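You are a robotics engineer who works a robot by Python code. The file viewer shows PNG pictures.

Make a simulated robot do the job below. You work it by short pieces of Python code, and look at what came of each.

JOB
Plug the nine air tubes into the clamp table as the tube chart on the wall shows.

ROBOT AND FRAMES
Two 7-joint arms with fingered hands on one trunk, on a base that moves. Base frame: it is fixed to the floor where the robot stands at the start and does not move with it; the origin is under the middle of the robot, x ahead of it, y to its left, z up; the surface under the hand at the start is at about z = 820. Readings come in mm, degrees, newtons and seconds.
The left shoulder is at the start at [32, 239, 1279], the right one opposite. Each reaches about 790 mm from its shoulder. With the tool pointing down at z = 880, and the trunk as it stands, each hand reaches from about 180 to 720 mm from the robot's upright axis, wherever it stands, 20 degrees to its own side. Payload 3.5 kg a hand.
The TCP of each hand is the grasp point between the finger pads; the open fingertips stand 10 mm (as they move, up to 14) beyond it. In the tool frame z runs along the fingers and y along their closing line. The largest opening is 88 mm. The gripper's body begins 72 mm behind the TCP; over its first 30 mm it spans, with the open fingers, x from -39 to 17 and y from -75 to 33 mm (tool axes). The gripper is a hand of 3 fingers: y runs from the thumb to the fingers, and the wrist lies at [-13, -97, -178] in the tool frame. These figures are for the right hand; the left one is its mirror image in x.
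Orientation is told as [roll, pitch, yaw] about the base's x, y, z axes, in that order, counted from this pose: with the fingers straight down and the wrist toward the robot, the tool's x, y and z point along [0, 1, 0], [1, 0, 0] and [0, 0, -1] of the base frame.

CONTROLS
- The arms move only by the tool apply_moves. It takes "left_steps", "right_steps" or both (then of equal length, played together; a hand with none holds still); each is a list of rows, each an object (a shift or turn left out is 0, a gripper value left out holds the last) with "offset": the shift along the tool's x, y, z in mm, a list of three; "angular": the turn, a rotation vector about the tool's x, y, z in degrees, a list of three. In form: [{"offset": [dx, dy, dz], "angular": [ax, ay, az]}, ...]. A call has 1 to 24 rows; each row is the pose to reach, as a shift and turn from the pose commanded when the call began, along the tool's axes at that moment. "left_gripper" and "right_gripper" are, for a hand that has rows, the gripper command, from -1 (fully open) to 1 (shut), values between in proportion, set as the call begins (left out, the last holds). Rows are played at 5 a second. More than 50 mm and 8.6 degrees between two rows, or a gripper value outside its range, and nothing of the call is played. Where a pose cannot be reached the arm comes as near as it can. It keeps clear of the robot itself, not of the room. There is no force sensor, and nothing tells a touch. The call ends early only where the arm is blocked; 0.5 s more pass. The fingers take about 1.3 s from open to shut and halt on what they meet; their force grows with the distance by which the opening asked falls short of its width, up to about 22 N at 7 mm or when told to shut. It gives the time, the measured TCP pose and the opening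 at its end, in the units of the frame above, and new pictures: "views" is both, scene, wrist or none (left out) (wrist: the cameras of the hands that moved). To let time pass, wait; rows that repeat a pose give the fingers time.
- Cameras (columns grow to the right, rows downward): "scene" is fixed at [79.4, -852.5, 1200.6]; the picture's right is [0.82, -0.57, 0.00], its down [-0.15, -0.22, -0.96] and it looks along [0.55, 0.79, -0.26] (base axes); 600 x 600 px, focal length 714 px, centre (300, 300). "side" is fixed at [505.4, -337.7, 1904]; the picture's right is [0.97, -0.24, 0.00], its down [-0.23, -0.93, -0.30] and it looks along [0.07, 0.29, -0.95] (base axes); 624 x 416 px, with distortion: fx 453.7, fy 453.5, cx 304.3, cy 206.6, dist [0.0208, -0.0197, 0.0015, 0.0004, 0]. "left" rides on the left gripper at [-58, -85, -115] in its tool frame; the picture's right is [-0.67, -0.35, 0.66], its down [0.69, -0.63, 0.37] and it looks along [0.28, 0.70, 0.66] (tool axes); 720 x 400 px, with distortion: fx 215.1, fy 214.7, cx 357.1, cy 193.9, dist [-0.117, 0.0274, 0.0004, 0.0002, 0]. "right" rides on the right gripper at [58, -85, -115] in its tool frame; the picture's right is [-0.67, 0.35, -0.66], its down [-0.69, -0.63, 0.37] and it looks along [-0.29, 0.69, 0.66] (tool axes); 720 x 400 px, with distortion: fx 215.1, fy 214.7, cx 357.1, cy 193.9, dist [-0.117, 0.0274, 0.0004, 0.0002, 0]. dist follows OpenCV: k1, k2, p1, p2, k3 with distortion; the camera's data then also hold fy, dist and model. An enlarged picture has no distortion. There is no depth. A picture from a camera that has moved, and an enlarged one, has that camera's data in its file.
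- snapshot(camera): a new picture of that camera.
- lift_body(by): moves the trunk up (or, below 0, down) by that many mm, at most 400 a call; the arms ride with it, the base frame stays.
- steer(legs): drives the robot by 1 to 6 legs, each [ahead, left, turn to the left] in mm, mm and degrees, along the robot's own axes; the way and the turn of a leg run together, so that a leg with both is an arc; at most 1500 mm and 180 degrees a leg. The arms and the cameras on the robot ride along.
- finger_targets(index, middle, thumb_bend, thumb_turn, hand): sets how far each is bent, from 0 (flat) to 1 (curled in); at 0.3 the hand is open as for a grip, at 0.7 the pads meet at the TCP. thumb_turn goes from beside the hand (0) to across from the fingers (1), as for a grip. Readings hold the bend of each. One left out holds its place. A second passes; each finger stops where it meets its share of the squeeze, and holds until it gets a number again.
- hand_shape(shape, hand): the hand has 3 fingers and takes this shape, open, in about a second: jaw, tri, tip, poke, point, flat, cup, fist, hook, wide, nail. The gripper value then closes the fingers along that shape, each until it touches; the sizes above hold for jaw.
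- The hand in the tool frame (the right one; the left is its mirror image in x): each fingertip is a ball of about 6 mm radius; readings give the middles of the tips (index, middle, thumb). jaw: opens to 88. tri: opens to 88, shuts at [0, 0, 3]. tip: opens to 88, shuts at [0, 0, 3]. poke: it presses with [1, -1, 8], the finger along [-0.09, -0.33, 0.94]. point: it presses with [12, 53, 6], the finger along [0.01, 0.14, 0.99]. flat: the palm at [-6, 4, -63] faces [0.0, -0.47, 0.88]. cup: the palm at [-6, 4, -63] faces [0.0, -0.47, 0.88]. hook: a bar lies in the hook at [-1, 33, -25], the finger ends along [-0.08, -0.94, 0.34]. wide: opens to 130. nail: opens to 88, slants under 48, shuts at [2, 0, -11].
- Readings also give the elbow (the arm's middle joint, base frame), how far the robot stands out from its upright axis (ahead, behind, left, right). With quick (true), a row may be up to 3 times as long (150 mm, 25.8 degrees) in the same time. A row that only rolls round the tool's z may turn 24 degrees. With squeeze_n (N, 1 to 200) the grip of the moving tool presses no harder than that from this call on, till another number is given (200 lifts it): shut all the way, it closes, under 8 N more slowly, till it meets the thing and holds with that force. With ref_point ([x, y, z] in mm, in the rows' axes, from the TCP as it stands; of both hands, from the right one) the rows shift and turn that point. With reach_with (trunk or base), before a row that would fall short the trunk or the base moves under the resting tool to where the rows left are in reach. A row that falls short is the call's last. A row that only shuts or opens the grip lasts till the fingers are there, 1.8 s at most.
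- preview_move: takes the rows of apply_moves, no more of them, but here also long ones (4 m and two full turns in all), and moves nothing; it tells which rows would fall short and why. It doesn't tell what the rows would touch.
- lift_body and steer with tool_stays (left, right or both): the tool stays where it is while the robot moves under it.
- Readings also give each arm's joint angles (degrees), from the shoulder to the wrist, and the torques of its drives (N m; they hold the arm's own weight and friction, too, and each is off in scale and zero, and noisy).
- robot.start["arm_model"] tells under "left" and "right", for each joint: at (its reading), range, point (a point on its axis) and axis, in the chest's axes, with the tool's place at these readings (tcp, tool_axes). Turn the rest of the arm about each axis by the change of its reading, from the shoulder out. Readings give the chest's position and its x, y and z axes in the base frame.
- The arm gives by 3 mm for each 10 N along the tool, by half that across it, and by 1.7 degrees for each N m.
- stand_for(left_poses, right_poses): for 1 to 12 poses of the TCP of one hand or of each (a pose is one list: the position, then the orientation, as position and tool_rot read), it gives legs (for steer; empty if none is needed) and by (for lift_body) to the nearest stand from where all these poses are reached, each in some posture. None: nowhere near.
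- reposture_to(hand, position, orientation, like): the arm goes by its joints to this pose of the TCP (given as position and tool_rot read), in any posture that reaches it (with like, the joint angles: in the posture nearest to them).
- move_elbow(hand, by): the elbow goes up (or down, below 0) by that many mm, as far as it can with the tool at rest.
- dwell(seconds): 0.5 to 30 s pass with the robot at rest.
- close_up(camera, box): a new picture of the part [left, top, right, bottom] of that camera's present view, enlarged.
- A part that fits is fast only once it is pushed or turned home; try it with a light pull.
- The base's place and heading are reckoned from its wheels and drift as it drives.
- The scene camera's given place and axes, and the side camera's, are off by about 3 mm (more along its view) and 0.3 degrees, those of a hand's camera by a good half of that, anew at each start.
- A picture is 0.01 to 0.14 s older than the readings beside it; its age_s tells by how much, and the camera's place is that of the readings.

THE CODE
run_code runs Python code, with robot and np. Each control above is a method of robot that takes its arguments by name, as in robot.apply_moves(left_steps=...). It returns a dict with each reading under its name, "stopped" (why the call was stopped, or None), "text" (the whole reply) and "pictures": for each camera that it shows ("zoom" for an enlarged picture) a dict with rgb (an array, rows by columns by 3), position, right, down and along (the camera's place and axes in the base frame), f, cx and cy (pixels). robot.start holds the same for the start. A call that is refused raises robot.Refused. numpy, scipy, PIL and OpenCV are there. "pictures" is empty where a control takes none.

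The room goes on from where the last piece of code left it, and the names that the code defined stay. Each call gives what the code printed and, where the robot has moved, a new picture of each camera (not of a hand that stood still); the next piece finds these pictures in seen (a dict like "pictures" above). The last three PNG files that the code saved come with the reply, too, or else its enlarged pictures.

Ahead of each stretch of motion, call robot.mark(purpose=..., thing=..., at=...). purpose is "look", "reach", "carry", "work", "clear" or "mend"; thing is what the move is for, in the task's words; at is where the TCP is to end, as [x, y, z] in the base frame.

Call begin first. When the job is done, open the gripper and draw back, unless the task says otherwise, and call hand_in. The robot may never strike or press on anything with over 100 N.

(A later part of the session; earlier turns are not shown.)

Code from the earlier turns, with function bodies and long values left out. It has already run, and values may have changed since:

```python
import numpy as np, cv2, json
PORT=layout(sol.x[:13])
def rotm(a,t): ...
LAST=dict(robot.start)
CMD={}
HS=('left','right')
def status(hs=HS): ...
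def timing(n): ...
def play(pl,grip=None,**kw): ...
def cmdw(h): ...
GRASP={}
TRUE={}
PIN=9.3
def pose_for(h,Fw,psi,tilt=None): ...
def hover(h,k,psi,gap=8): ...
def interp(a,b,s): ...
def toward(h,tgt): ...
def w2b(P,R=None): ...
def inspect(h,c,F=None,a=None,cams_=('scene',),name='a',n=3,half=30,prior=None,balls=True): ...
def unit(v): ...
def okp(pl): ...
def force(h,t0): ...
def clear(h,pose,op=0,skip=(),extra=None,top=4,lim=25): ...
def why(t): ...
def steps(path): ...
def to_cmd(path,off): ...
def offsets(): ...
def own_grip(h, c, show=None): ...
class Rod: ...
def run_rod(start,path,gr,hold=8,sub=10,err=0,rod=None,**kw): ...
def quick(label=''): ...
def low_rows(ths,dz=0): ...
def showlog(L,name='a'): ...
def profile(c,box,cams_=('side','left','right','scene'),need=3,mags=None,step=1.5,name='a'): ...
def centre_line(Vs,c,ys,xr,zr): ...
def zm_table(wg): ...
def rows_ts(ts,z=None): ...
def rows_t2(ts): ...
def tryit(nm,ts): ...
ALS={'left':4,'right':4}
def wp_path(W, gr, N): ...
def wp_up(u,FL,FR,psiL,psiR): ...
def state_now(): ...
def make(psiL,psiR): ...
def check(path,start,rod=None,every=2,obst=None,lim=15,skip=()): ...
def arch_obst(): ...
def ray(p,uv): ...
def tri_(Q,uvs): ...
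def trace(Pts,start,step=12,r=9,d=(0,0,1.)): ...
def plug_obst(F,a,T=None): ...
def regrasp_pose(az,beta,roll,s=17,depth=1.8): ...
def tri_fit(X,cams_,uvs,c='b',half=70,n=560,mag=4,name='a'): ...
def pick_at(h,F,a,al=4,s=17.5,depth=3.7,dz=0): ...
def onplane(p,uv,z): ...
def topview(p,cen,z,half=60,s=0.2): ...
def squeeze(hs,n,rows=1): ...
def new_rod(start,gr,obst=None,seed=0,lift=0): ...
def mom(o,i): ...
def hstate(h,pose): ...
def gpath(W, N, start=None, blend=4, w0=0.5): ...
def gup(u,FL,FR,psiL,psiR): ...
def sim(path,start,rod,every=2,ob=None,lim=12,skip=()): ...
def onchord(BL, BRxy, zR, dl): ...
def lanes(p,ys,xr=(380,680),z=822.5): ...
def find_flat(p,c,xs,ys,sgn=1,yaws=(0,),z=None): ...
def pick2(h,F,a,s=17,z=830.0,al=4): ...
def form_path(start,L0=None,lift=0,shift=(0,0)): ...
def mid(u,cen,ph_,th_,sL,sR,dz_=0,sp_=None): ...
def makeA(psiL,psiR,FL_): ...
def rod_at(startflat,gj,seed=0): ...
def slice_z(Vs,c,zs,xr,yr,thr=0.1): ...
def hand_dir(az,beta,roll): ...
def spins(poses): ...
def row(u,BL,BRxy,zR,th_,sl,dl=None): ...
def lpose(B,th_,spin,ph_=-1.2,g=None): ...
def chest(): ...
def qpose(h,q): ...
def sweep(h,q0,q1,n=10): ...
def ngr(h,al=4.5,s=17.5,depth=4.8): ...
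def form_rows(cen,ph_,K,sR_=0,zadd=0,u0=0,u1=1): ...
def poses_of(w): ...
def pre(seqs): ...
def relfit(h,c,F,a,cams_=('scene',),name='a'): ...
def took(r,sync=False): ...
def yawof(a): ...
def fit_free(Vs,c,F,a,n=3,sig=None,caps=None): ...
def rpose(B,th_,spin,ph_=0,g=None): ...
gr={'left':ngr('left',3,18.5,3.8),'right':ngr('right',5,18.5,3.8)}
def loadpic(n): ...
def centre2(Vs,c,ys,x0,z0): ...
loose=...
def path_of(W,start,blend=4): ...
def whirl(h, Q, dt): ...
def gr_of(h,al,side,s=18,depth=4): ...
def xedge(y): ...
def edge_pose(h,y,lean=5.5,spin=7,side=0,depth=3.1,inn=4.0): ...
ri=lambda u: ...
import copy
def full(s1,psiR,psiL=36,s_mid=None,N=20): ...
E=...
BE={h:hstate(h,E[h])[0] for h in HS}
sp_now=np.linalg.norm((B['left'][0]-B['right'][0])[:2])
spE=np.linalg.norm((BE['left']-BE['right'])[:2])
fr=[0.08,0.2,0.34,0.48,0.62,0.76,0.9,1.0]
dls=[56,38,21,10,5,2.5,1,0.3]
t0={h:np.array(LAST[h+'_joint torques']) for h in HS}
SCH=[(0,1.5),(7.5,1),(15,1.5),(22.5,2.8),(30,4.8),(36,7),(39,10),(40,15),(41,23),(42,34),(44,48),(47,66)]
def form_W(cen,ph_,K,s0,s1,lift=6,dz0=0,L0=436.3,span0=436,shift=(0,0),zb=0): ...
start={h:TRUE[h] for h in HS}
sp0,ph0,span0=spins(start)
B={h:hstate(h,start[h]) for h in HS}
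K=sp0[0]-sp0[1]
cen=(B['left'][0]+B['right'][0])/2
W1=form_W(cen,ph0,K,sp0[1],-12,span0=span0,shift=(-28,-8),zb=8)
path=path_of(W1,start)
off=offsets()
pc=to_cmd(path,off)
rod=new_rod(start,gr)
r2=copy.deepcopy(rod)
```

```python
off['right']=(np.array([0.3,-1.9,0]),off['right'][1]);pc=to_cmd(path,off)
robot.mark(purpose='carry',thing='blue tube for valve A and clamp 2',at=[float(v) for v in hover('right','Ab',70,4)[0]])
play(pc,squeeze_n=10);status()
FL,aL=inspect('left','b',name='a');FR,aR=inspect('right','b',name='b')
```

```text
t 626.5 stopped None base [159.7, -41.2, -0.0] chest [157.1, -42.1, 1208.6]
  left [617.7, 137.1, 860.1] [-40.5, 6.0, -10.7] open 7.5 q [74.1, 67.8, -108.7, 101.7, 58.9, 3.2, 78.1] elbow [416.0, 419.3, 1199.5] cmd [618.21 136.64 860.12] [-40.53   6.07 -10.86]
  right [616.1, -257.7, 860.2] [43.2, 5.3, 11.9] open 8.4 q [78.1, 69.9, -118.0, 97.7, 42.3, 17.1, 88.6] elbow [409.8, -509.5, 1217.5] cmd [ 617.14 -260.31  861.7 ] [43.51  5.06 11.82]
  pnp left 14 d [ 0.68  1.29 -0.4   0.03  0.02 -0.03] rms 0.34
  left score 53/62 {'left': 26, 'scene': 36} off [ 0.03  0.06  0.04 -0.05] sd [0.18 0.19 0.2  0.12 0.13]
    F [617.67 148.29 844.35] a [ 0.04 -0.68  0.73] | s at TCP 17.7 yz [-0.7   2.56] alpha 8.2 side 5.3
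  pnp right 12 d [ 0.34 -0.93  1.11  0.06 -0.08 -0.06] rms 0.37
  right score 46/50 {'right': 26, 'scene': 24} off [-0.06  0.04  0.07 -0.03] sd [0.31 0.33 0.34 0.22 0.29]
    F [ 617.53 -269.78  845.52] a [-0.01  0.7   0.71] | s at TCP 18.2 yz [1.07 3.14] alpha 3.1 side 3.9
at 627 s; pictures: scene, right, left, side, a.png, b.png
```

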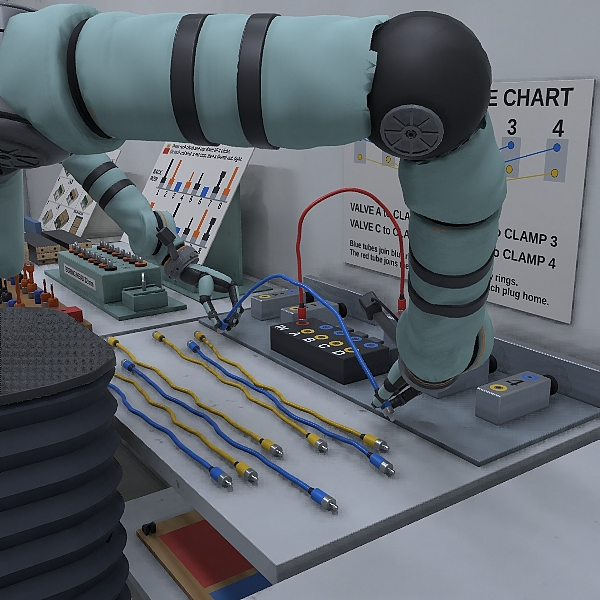

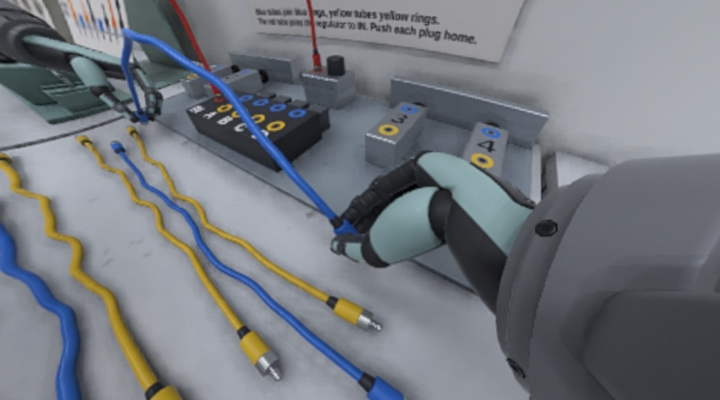

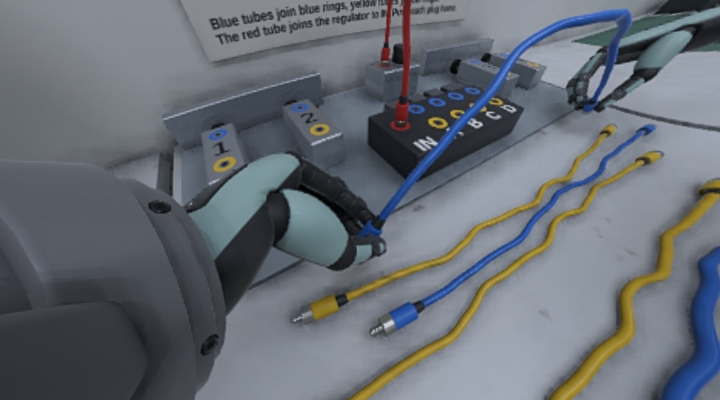

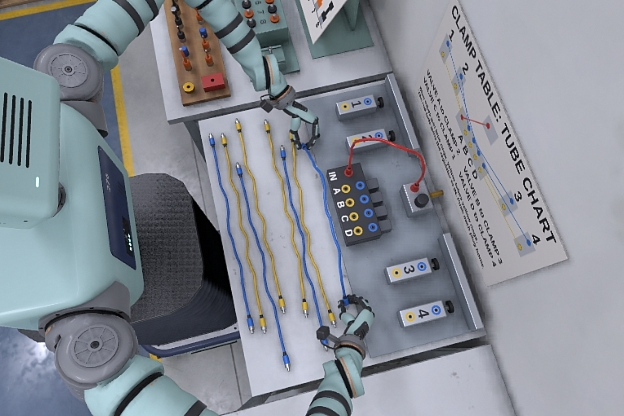

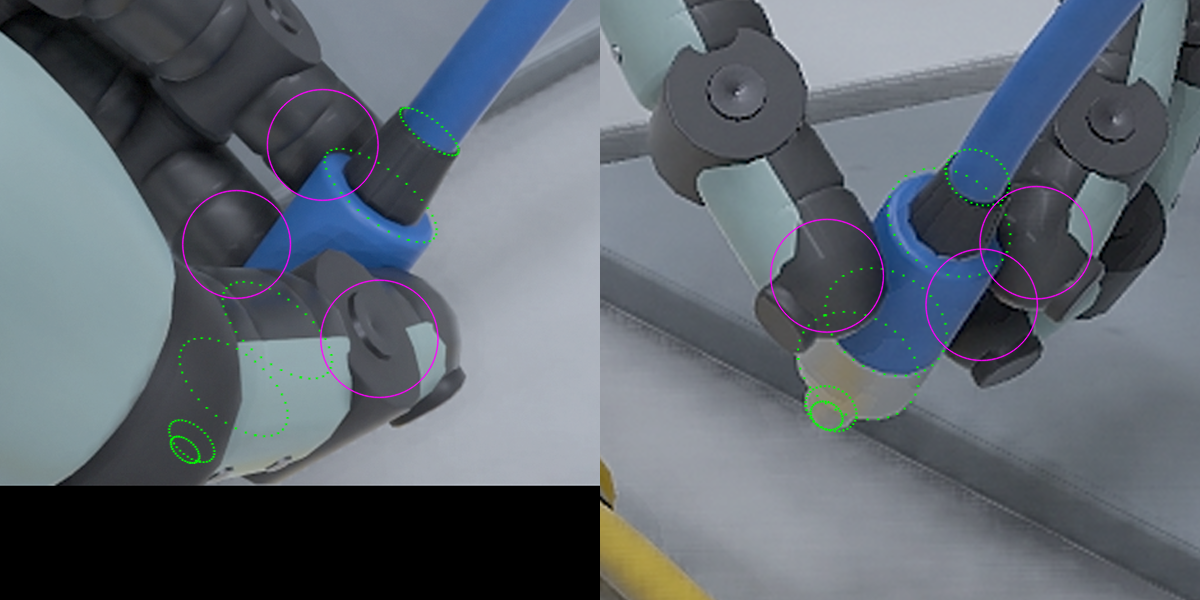

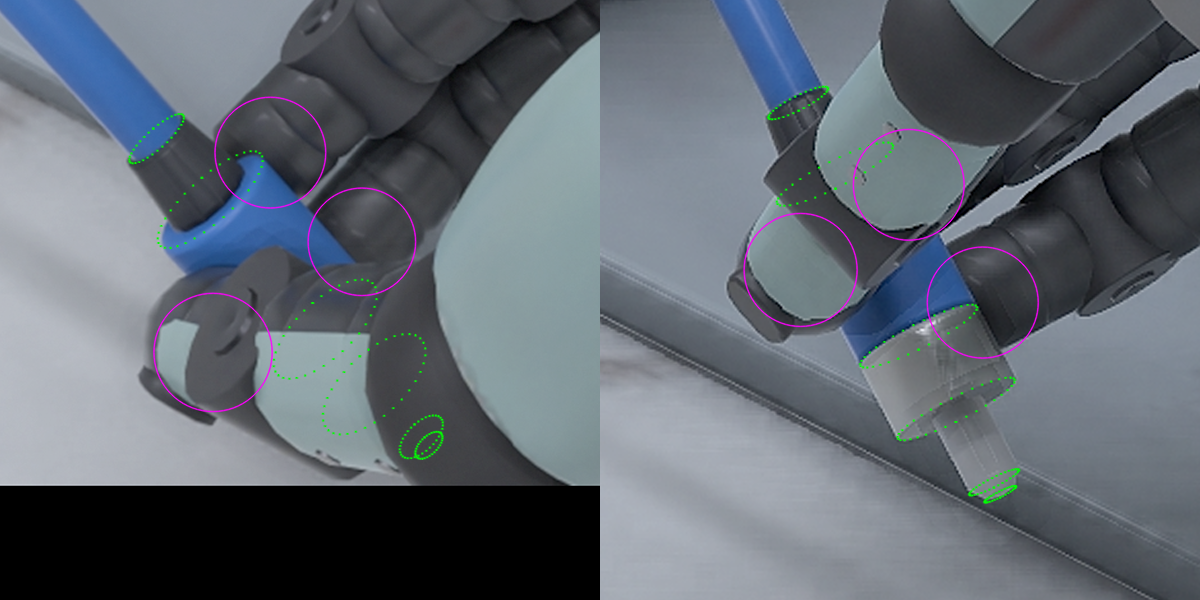

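```python
def regrasp():
    for h in HS: gr[h]=GRASP[h];ALS[h]=np.degrees(np.arcsin(-GRASP[h][1][2]))
    st={h:TRUE[h] for h in HS};sp,ph_,span=spins(st);B={h:hstate(h,st[h]) for h in HS}
    return st,[0,*B['left'][0],*B['right'][0],*[np.degrees(np.arcsin(B[h][1][2])) for h in HS],*sp]
st2,w0=regrasp();print(np.round(w0,1));K=w0[9]-w0[10]
hv={'left':PORT['2b']+[0,0,PIN+4],'right':PORT['Ab']+[0,0,PIN+4]}
W2=[w0,mid(0.22,[618,-45,940],-3,61,-7,-7),mid(0.46,[665,15,975],-14,81,12,12),gup(0.68,[786,140,942],[710,-24,928],4,58),gup(0.82,hv['left']+[-3,4,34],hv['right']+[0,0,4],13,69),gup(0.91,hv['left']+[0,0,21],hv['right'],27,70),gup(1,hv['left'],hv['right'],37,70)]
p2=gpath(W2,22,start=st2);off=offsets();off={'left':(np.array([0,-0.5,-0.3]),off['left'][1]),'right':(np.array([0,-1.5,0.]),off['right'][1])}
pc=to_cmd(p2,off);print(steps({h:[CMD[h]]+pc[h] for h in HS}),okp(pc)[1][:200])
rod=new_rod(st2,gr,obst=arch_obst(),lift=20);o2=sim(p2,st2,rod,every=2,lim=15)
print(clear('left',pose_for('left',PORT['2b'],37),extra=loose),clear('right',pose_for('right',PORT['Ab'],70)))
```

```text
[   0.   619.2  125.3  869.3  617.2 -245.9  869.7   47.2   45.4  -11.9  -12.3]
{'left': (np.float64(23.2), np.float64(8.0)), 'right': (np.float64(28.3), np.float64(8.6))} every row is in reach
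1 L al -0.0 tw -0.1 sd -2.3 | R al -0.1 tw -0.4 sd +2.2 zmid 1003 gap 59 [] []
3 L al +0.0 tw -0.0 sd -1.1 | R al -0.1 tw -0.2 sd +0.9 zmid 1051 gap 70 [] []
5 L al -0.2 tw +0.2 sd -0.3 | R al -0.3 tw +0.1 sd +0.3 zmid 1086 gap 76 [] []
7 L al -0.4 tw +0.6 sd +0.1 | R al -0.6 tw +0.5 sd -0.1 zmid 1115 gap 76 [] []
9 L al +0.0 tw +0.7 sd +0.1 | R al -0.0 tw +0.7 sd -0.1 zmid 1132 gap 79 [] []
11 L al +0.7 tw +0.7 sd -0.3 | R al +1.2 tw +1.0 sd +0.2 zmid 1139 gap 71 [] []
13 L al +1.2 tw +0.9 sd -0.7 | R al +2.4 tw +1.1 sd +1.4 zmid 1141 gap 43 [] []
15 L al +2.5 tw +1.3 sd -1.4 | R al +4.9 tw +0.6 sd +4.0 zmid 1129 gap 21 [] []
17 L al +2.7 tw +2.1 sd -2.0 | R al +4.5 tw +0.4 sd +4.7 zmid 1109 gap 8 [] [(10.8, 'thumb', 'plug IN')]
19 L al +2.6 tw +2.4 sd -3.6 | R al +4.8 tw -0.1 sd +4.9 zmid 1102 gap 1 [] [(9.7, 'thumb', 'plug IN')]
21 L al +1.2 tw +0.7 sd -6.3 | R al +6.2 tw -0.7 sd +3.0 zmid 1096 gap 1 [] [(9.7, 'thumb', 'plug IN')]
24 L al +1.8 tw +1.1 sd -2.7 | R al +5.0 tw -0.8 sd +3.5 zmid 1097 gap 2 [] [(9.7, 'thumb', 'plug IN')]
[(3.9, 'middle', 'clamp2'), (7.4, 'thumb', 'clamp2'), (9.3, 'palm', 'clamp1'), (10.4, 'middle', 'pad2')] [(-2.5, 'palm', 'valve'), (1.5, 'middle', 'valve'), (5.0, 'thumb', 'valve'), (7.7, 'thumb', 'plug IN')]
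at 627 s; pictures: scene, side
```

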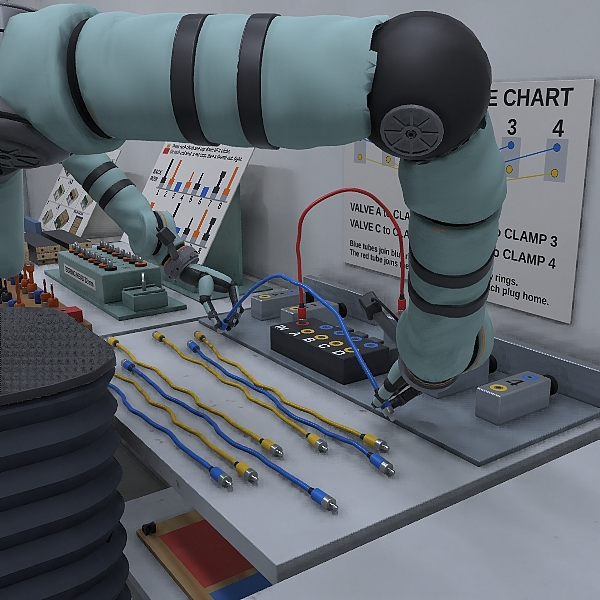

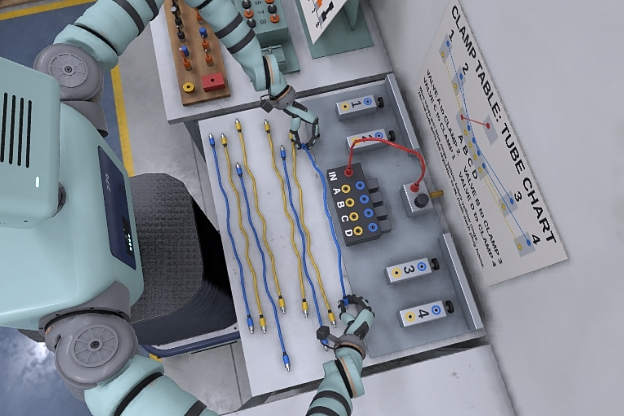

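```python
hv={'left':PORT['2b']+[0,0,PIN+5],'right':PORT['Ab']+[0,0,PIN+5]}
W2=[w0,mid(0.22,[618,-45,940],-3,61,-7,-7),mid(0.46,[665,15,975],-14,81,12,12),gup(0.68,[786,140,942],[710,-24,928],4,58),gup(0.82,hv['left']+[-3,4,34],hv['right']+[0,0,4],13,69),gup(0.91,hv['left']+[0,0,21],hv['right'],27,70),gup(1,hv['left'],hv['right'],37,70)]
p2=gpath(W2,23,start=st2);pc=to_cmd(p2,off);print(steps({h:[CMD[h]]+pc[h] for h in HS}),okp(pc)[1][:200])
robot.mark(purpose='carry',thing='blue tube for valve A and clamp 2',at=[float(v) for v in p2['right'][-1][0]])
play(pc);status()
FL,aL=inspect('left','b',cams_=('scene','side'),name='a');FR,aR=inspect('right','b',cams_=('scene','side'),name='b')
print('tipL',FL-PIN*aL-PORT['2b'],'tipR',FR-PIN*aR-PORT['Ab'])
```

```text
{'left': (np.float64(22.5), np.float64(7.6)), 'right': (np.float64(27.5), np.float64(8.1))} every row is in reach
t 632.3 stopped None base [159.8, -41.2, -0.0] chest [157.6, -40.3, 1208.0]
  left [805.4, 117.6, 901.7] [-81.8, -5.2, 37.1] open 6.7 q [50.1, 42.4, -74.8, 72.1, 105.9, 42.9, 27.2] elbow [420.0, 346.0, 1056.2] cmd [805.16 116.85 900.2 ] [-81.81  -5.39  36.99]
  right [719.4, 0.6, 900.5] [87.1, -4.2, -70.0] open 9.8 q [49.4, -0.8, -74.1, 58.4, 99.1, 106.7, -22.3] elbow [409.4, -216.9, 994.4] cmd [720.69  -2.45 900.57] [ 87.18  -4.   -70.01]
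  pnp left 1 d [-0.5   0.97 -0.75  0.   -0.   -0.01] rms 0.18
  left score 63/83 {'left': 27, 'scene': 21, 'side': 35} off [-0.13  0.21  0.01 -0.03 -0.    0.  ] sd [0.21 0.24 0.24 0.11 0.13]
    F [808.02 113.46 882.98] a [-0.07  0.13  0.99] | s at TCP 17.6 yz [-0.63  1.86] alpha 16.5 side 6.4
  pnp right 5 d [ 0.27 -0.23 -0.87 -0.09 -0.02 -0.02] rms 0.31
  right score 52/64 {'right': 27, 'scene': 11, 'side': 26} off [ 0.04 -0.04  0.09  0.04 -0.07 -0.11] sd [0.18 0.16 0.17 0.13 0.17]
    F [725.95  -1.29 881.03] a [-0.1   0.04  0.99] | s at TCP 18.1 yz [1.26 3.27] alpha 7.4 side 0.0
tipL [ 1.32 -1.64  6.25] tipR [1.92 0.05 4.28]
at 633 s; pictures: scene, right, left, side, a.png, b.png
```

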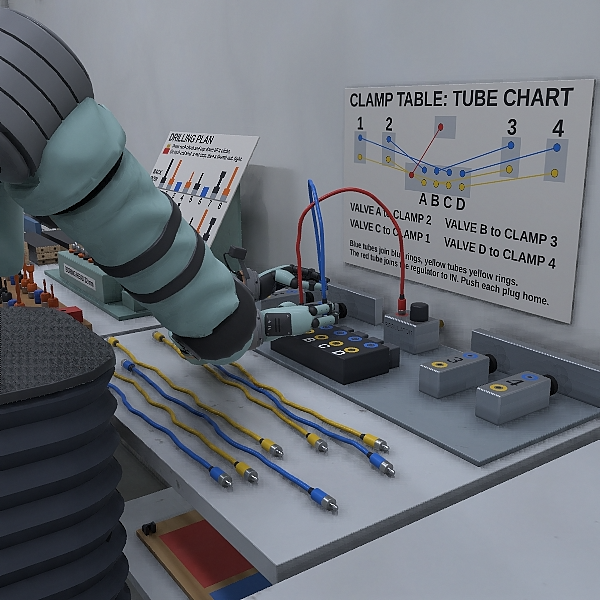

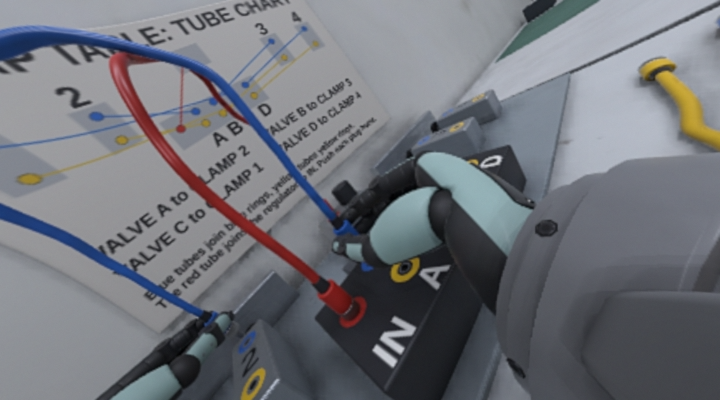

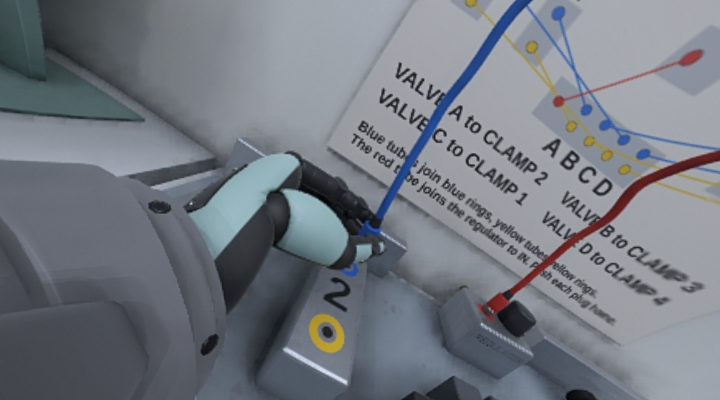

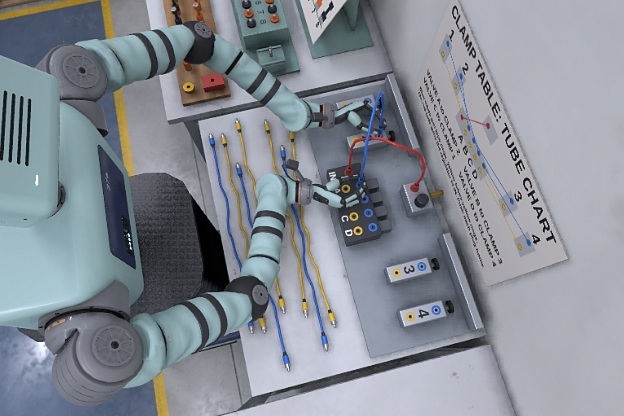

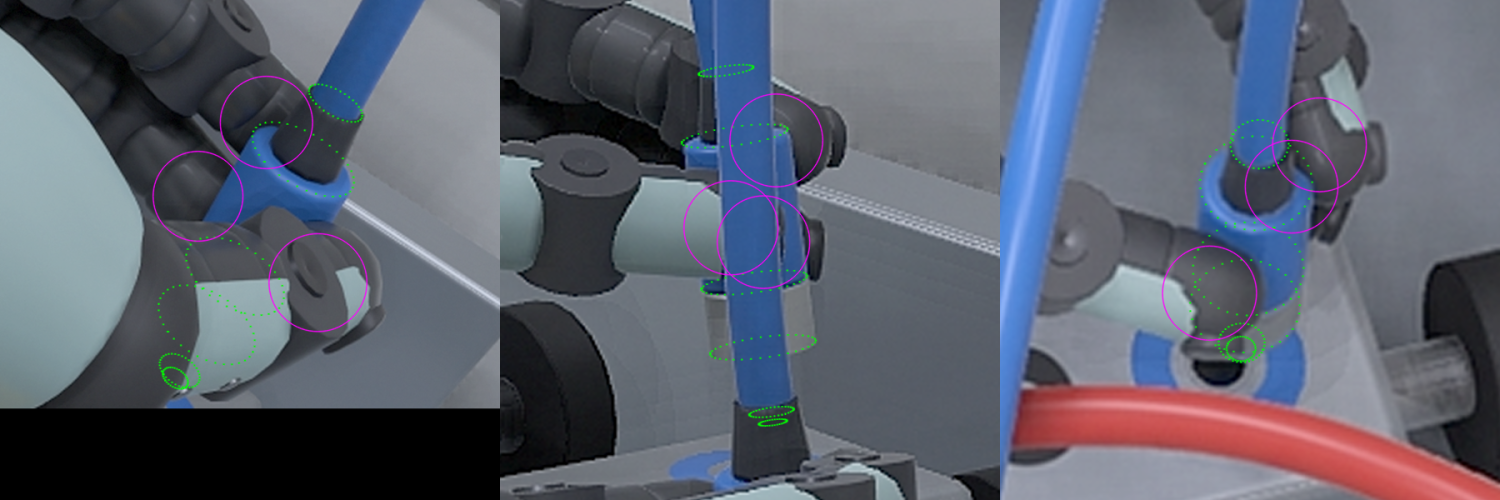

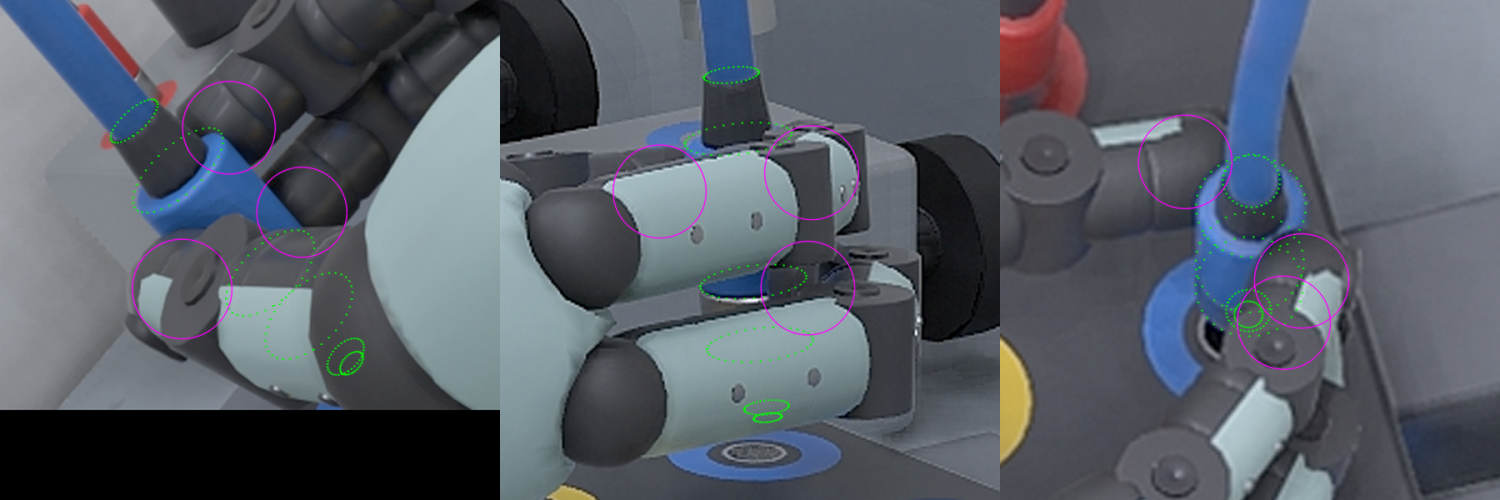

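```python
regrasp();KEY={'left':'2b','right':'Ab'};PSI={'left':37,'right':70}
def correct(hs,gap,n=3):
    tg={h:toward(h,hover(h,KEY[h],PSI[h],gap)) for h in hs}
    play({h:[w2b(*interp(cmdw(h),tg[h],u)) for u in timing(n)] for h in hs})
def check(hs,c,cams_=('scene','side')):
    out={}
    for h,nm in zip(hs,'ab'):
        F,a=inspect(h,c,cams_=cams_,name=nm);ALS[h]=np.degrees(np.arcsin(-GRASP[h][1][2]));gr[h]=GRASP[h];out[h]=(F-PIN*a-PORT[KEY[h]],a)
        print('   >>',h,KEY[h],'tip',out[h][0].round(2),'tilt',np.degrees(a[:2]).round(1),'open',LAST[h+'_opening'])
    return out
robot.mark(purpose='carry',thing='blue tube: plugs over A-blue and 2-blue',at=[float(v) for v in hover('right','Ab',70,2)[0]])
correct(HS,2.5);st=check(HS,'b')
```

```text
pnp left 2 d [ 0.46 -0.26  0.41 -0.01 -0.    0.02] rms 0.08
  left score 54/70 {'left': 26, 'scene': 20, 'side': 24} off [-0.02 -0.15  0.01  0.   -0.01  0.01] sd [0.23 0.28 0.24 0.15 0.18]
    F [807.15 112.91 879.72] a [-0.05  0.09  0.99] | s at TCP 17.8 yz [-0.13  1.52] alpha 22.3 side 7.4
   >> left 2b tip [ 0.25 -1.84  2.94] tilt [-2.7  5.2] open 6.8
  pnp right 7 d [-0.3   0.84  0.77 -0.03 -0.04 -0.02] rms 0.29
  right score 49/60 {'right': 27, 'scene': 9, 'side': 24} off [ 0.08 -0.11  0.    0.1   0.01 -0.18] sd [0.19 0.16 0.17 0.13 0.17]
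    F [724.97  -1.76 879.69] a [ 0.   -0.01  1.  ] | s at TCP 18.1 yz [1.18 3.21] alpha 7.5 side 0.4
   >> right Ab tip [0.   0.06 2.88] tilt [ 0.1 -0.5] open 9.4
at 635 s; pictures: scene, right, left, side, a.png, b.png
```

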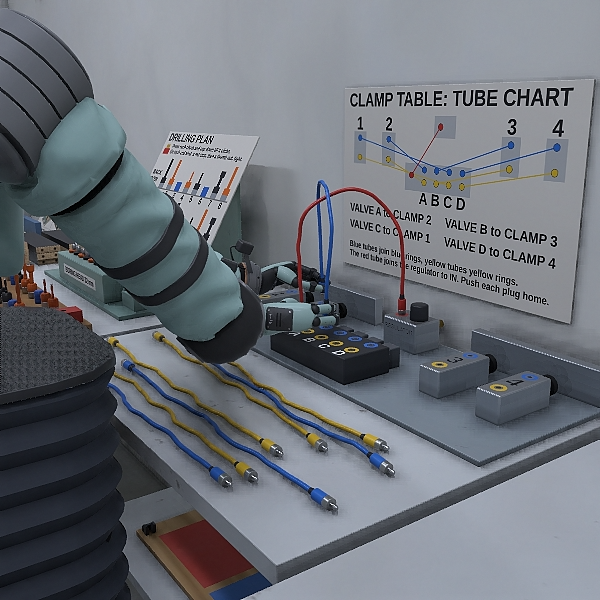

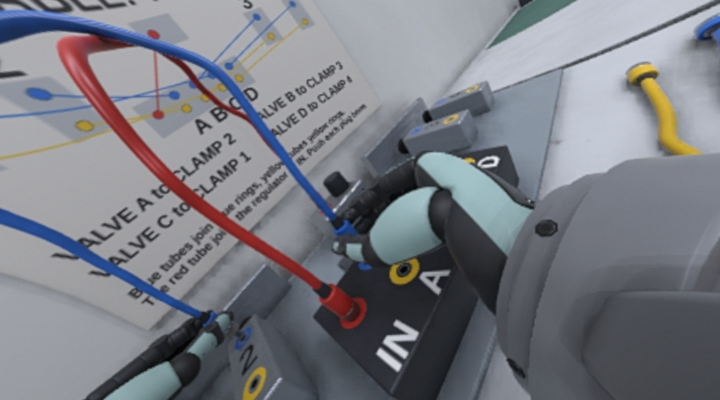

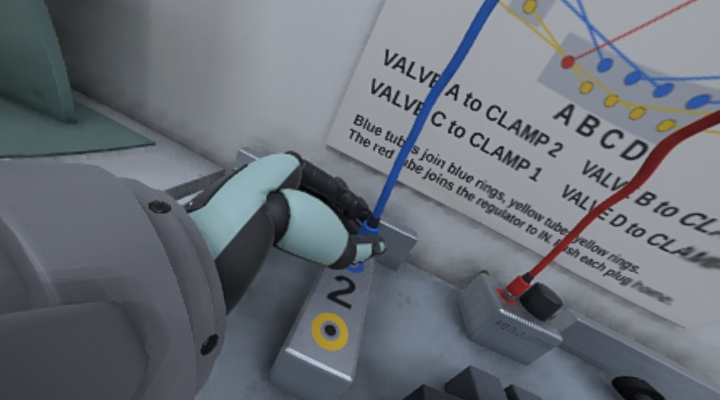

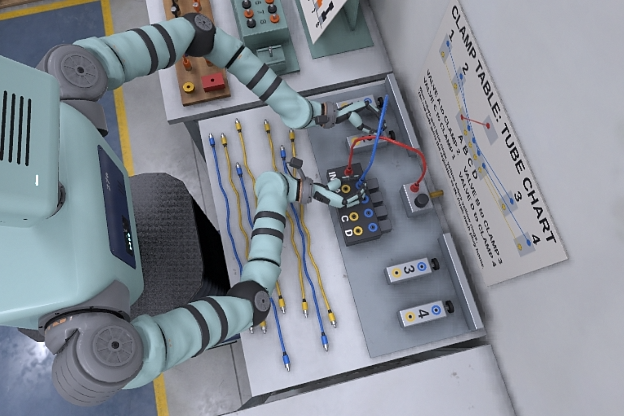

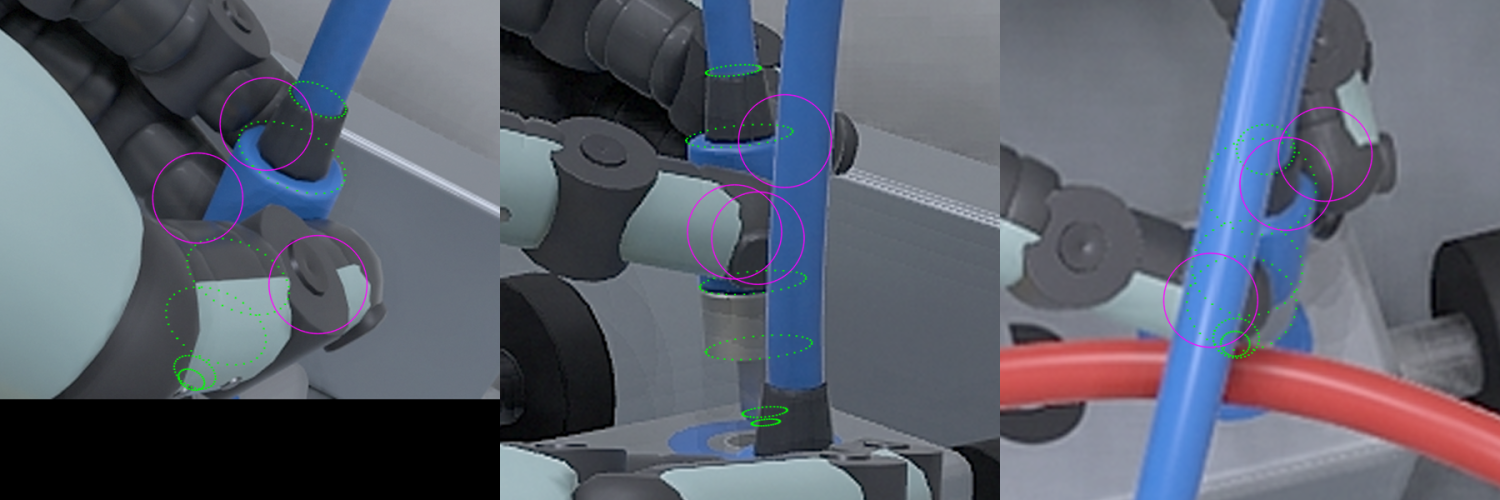

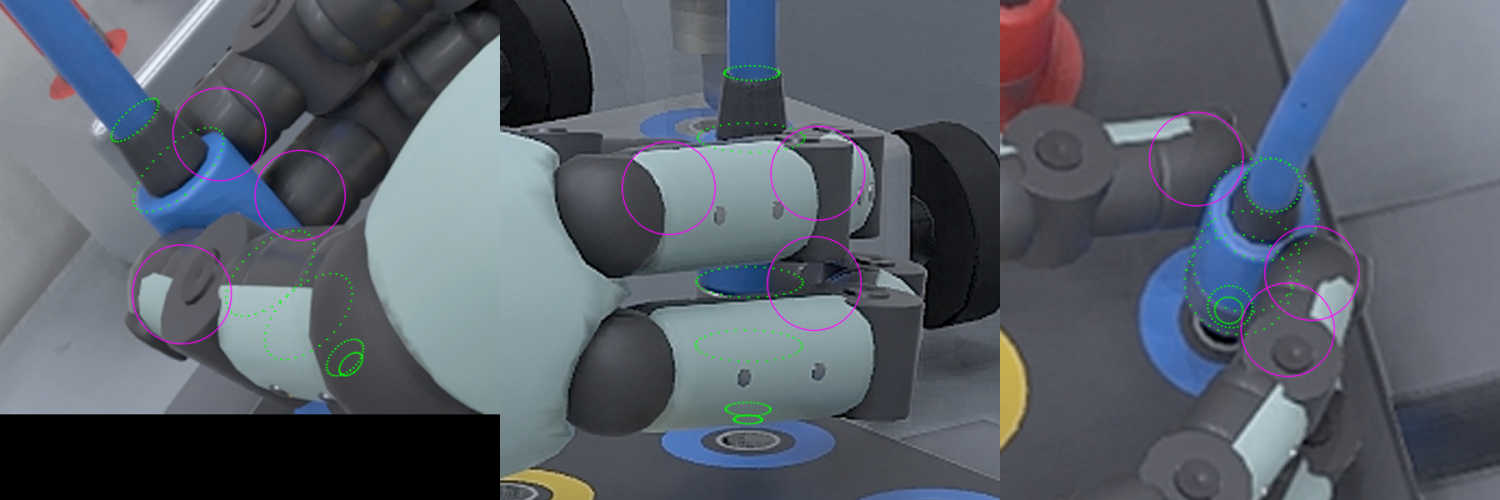

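```python
T0={h:np.array(LAST[h+'_joint torques']) for h in HS};tL,aL=st['left'];tR,aR=st['right'];Pl,Rl=cmdw('left');Pr,Rr=cmdw('right')
dl=-tL*[1,1,0];rowsL=[(Pl+dl*0.6+[0,0,-0.6],Rl),(Pl+dl*1.15+[0,0,-1.3],Rl),(Pl+dl*1.1+[0,0,-2.3],Rl)]+[(Pl+dl+[0,0,-tL[2]]-aL*d,Rl) for d in (0.7,2,3.2,4.2)]
rowsR=[(Pr+[0,0,-d],Rr) for d in (1,2,3,4.5,6,7.5,8.9)]
robot.mark(purpose='work',thing='blue tube: ease the pins into A-blue and 2-blue',at=[float(v) for v in rowsR[-1][0]])
play({'left':[w2b(*p) for p in rowsL],'right':[w2b(*p) for p in rowsR]});print([force(h,T0[h]) for h in HS]);st=check(HS,'b')
```

```text
[array([ 1.5, -1.9, -5.2]), array([-1.1,  1.2, -5.6])]
  pnp left 2 d [-0.4   0.82 -1.2   0.   -0.    0.02] rms 0.14
  left score 54/67 {'left': 27, 'scene': 20, 'side': 20} off [ 0.25  0.1   0.06  0.02 -0.05 -0.05] sd [0.23 0.27 0.24 0.13 0.17]
    F [807.24 114.69 874.5 ] a [-0.03  0.06  1.  ] | s at TCP 17.5 yz [-0.35  1.07] alpha 20.1 side 6.9
   >> left 2b tip [ 0.22  0.27 -2.31] tilt [-2.   3.2] open 7.4
  pnp right 6 d [ 1.54  0.38  0.95 -0.11 -0.04 -0.02] rms 0.28
  right score 52/60 {'right': 27, 'scene': 13, 'side': 20} off [ 0.07 -0.08  0.06  0.06 -0.04 -0.16] sd [0.22 0.17 0.17 0.15 0.23]
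    F [724.76  -1.73 873.56] a [ 0.01 -0.02  1.  ] | s at TCP 16.5 yz [1.55 3.51] alpha 7.2 side 1.3
   >> right Ab tip [-0.29  0.18 -3.24] tilt [ 0.6 -1.1] open 8.6
at 637 s; pictures: scene, right, left, side, a.png, b.png
```

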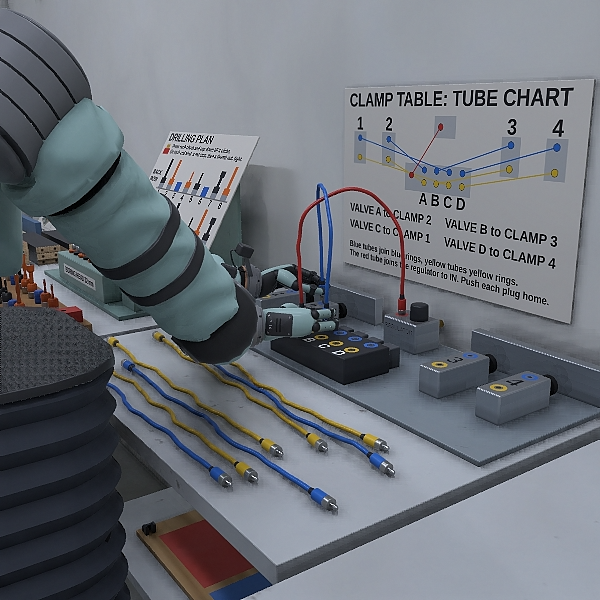

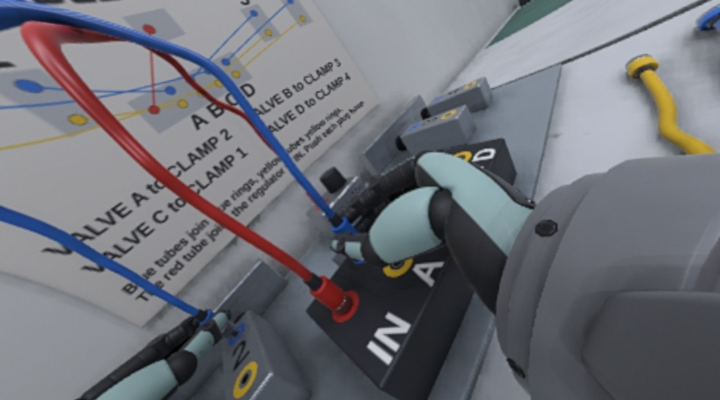

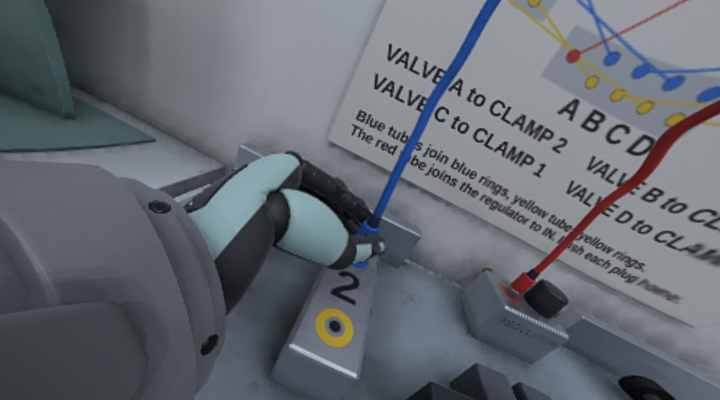

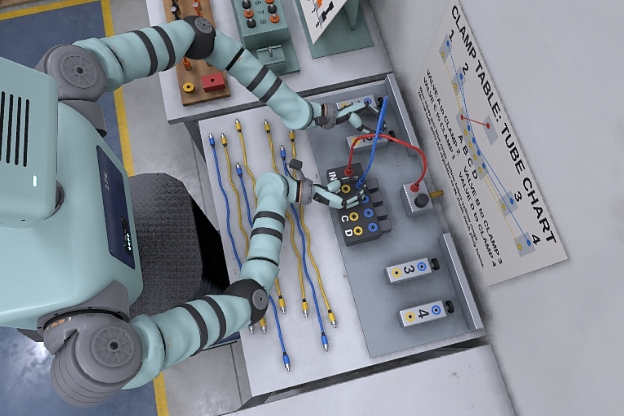

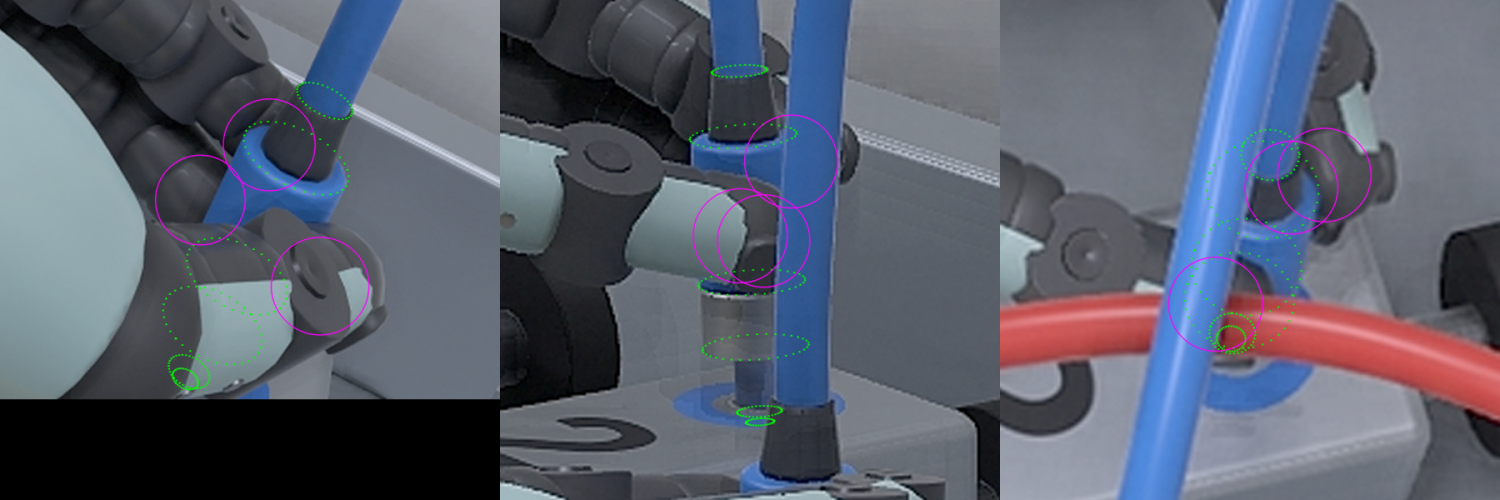

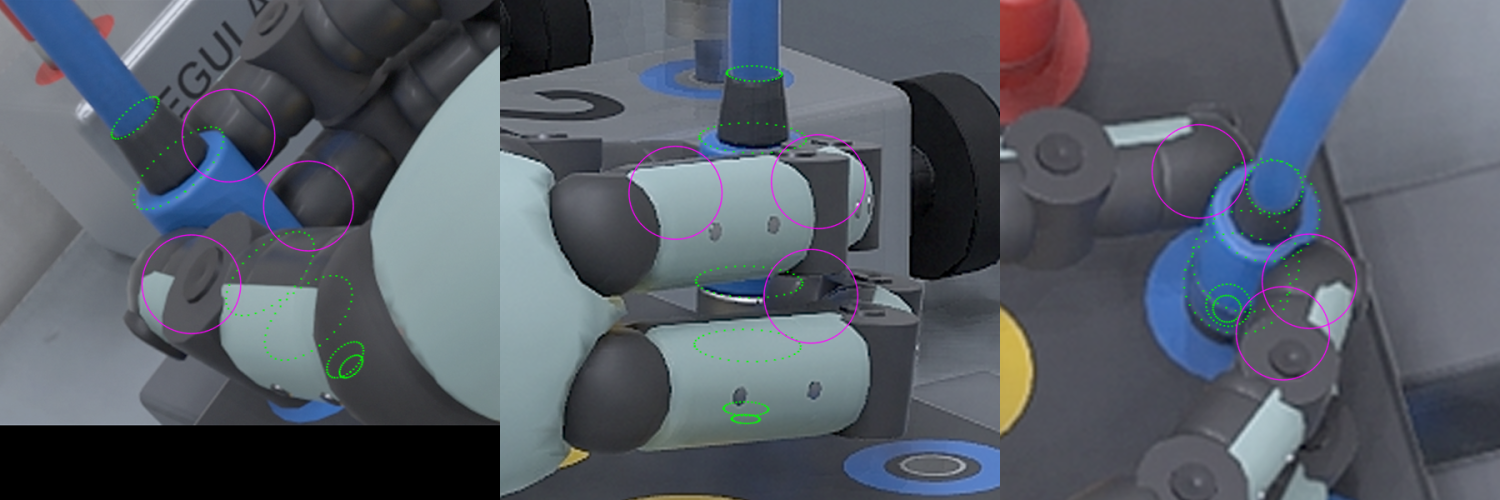

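```python
def press_rows(h,ds,dxy=(0,0),pitch=0):
    P,R=cmdw(h);ax=unit(np.cross([0,0,1.],R[:,2]));n=len(ds)
    return [w2b(P+np.r_[np.array(dxy)*min(1,(i+1)/(0.6*n)),-d],rotm(ax,np.radians(pitch*d/ds[-1]))@R) for i,d in enumerate(ds)]
robot.mark(purpose='work',thing='blue tube: push its plugs home in A-blue and 2-blue',at=[float(v) for v in pose_for('right',PORT['Ab'],70)[0]])
play({'left':press_rows('left',(1.5,3.5,6,8.5,11,13),(0.9,-1.4),1),'right':press_rows('right',(1.5,3.5,6,8,10,12),(0,0.3),2.2)},squeeze_n=12)
print([force(h,T0[h]) for h in HS]);status();st=check(HS,'b')
```

```text
[array([  0.7,   1.1, -10.8]), array([ -1.9,  -0.4, -12.8])]
t 638.9 stopped None base [159.8, -41.2, -0.0] chest [155.0, -42.1, 1207.6]
  left [806.5, 113.2, 883.2] [-72.9, -6.7, 37.1] open 8.0 q [53.1, 42.3, -78.7, 72.2, 119.2, 41.5, 13.5] elbow [427.7, 342.7, 1068.8] cmd [806.57 115.03 876.9 ] [-72.42  -6.52  36.86]
  right [719.5, -1.9, 881.9] [80.9, -0.2, -69.7] open 9.9 q [48.0, -0.5, -70.8, 60.1, 105.6, 102.3, -23.8] elbow [409.0, -216.5, 990.4] cmd [721.5   -3.38 878.4 ] [ 80.49   0.24 -69.91]
  pnp left 1 d [ 0.09  2.01 -0.06  0.   -0.   -0.01] rms 0.15
  left score 15/16 {'left': 3, 'scene': 13, 'side': 0} off [-0. -0. -0.  0.  0.  0.] sd [0.6  0.69 0.42 1.35 1.2 ]
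    F [807.68 112.33 856.96] a [0.15 0.13 0.98] | s at TCP 26.3 yz [3.96 1.08] alpha 17.1 side 18.0
   >> left 2b tip [ -1.03  -2.78 -19.69] tilt [8.4 7.4] open 8.0
  pnp right 5 d [-0.02  0.61 -0.18 -0.03 -0.02  0.07] rms 0.17
  right score 63/73 {'right': 30, 'scene': 20, 'side': 23} off [ 0.09 -0.07  0.03  0.05  0.   -0.15] sd [0.18 0.15 0.16 0.11 0.17]
    F [724.59  -1.77 867.6 ] a [-0.   -0.04  1.  ] | s at TCP 13.0 yz [1.65 3.81] alpha 9.9 side 2.4
   >> right Ab tip [-0.36  0.34 -9.19] tilt [-0.  -2.3] open 9.9
at 639 s; pictures: scene, right, left, side, a.png, b.png
```

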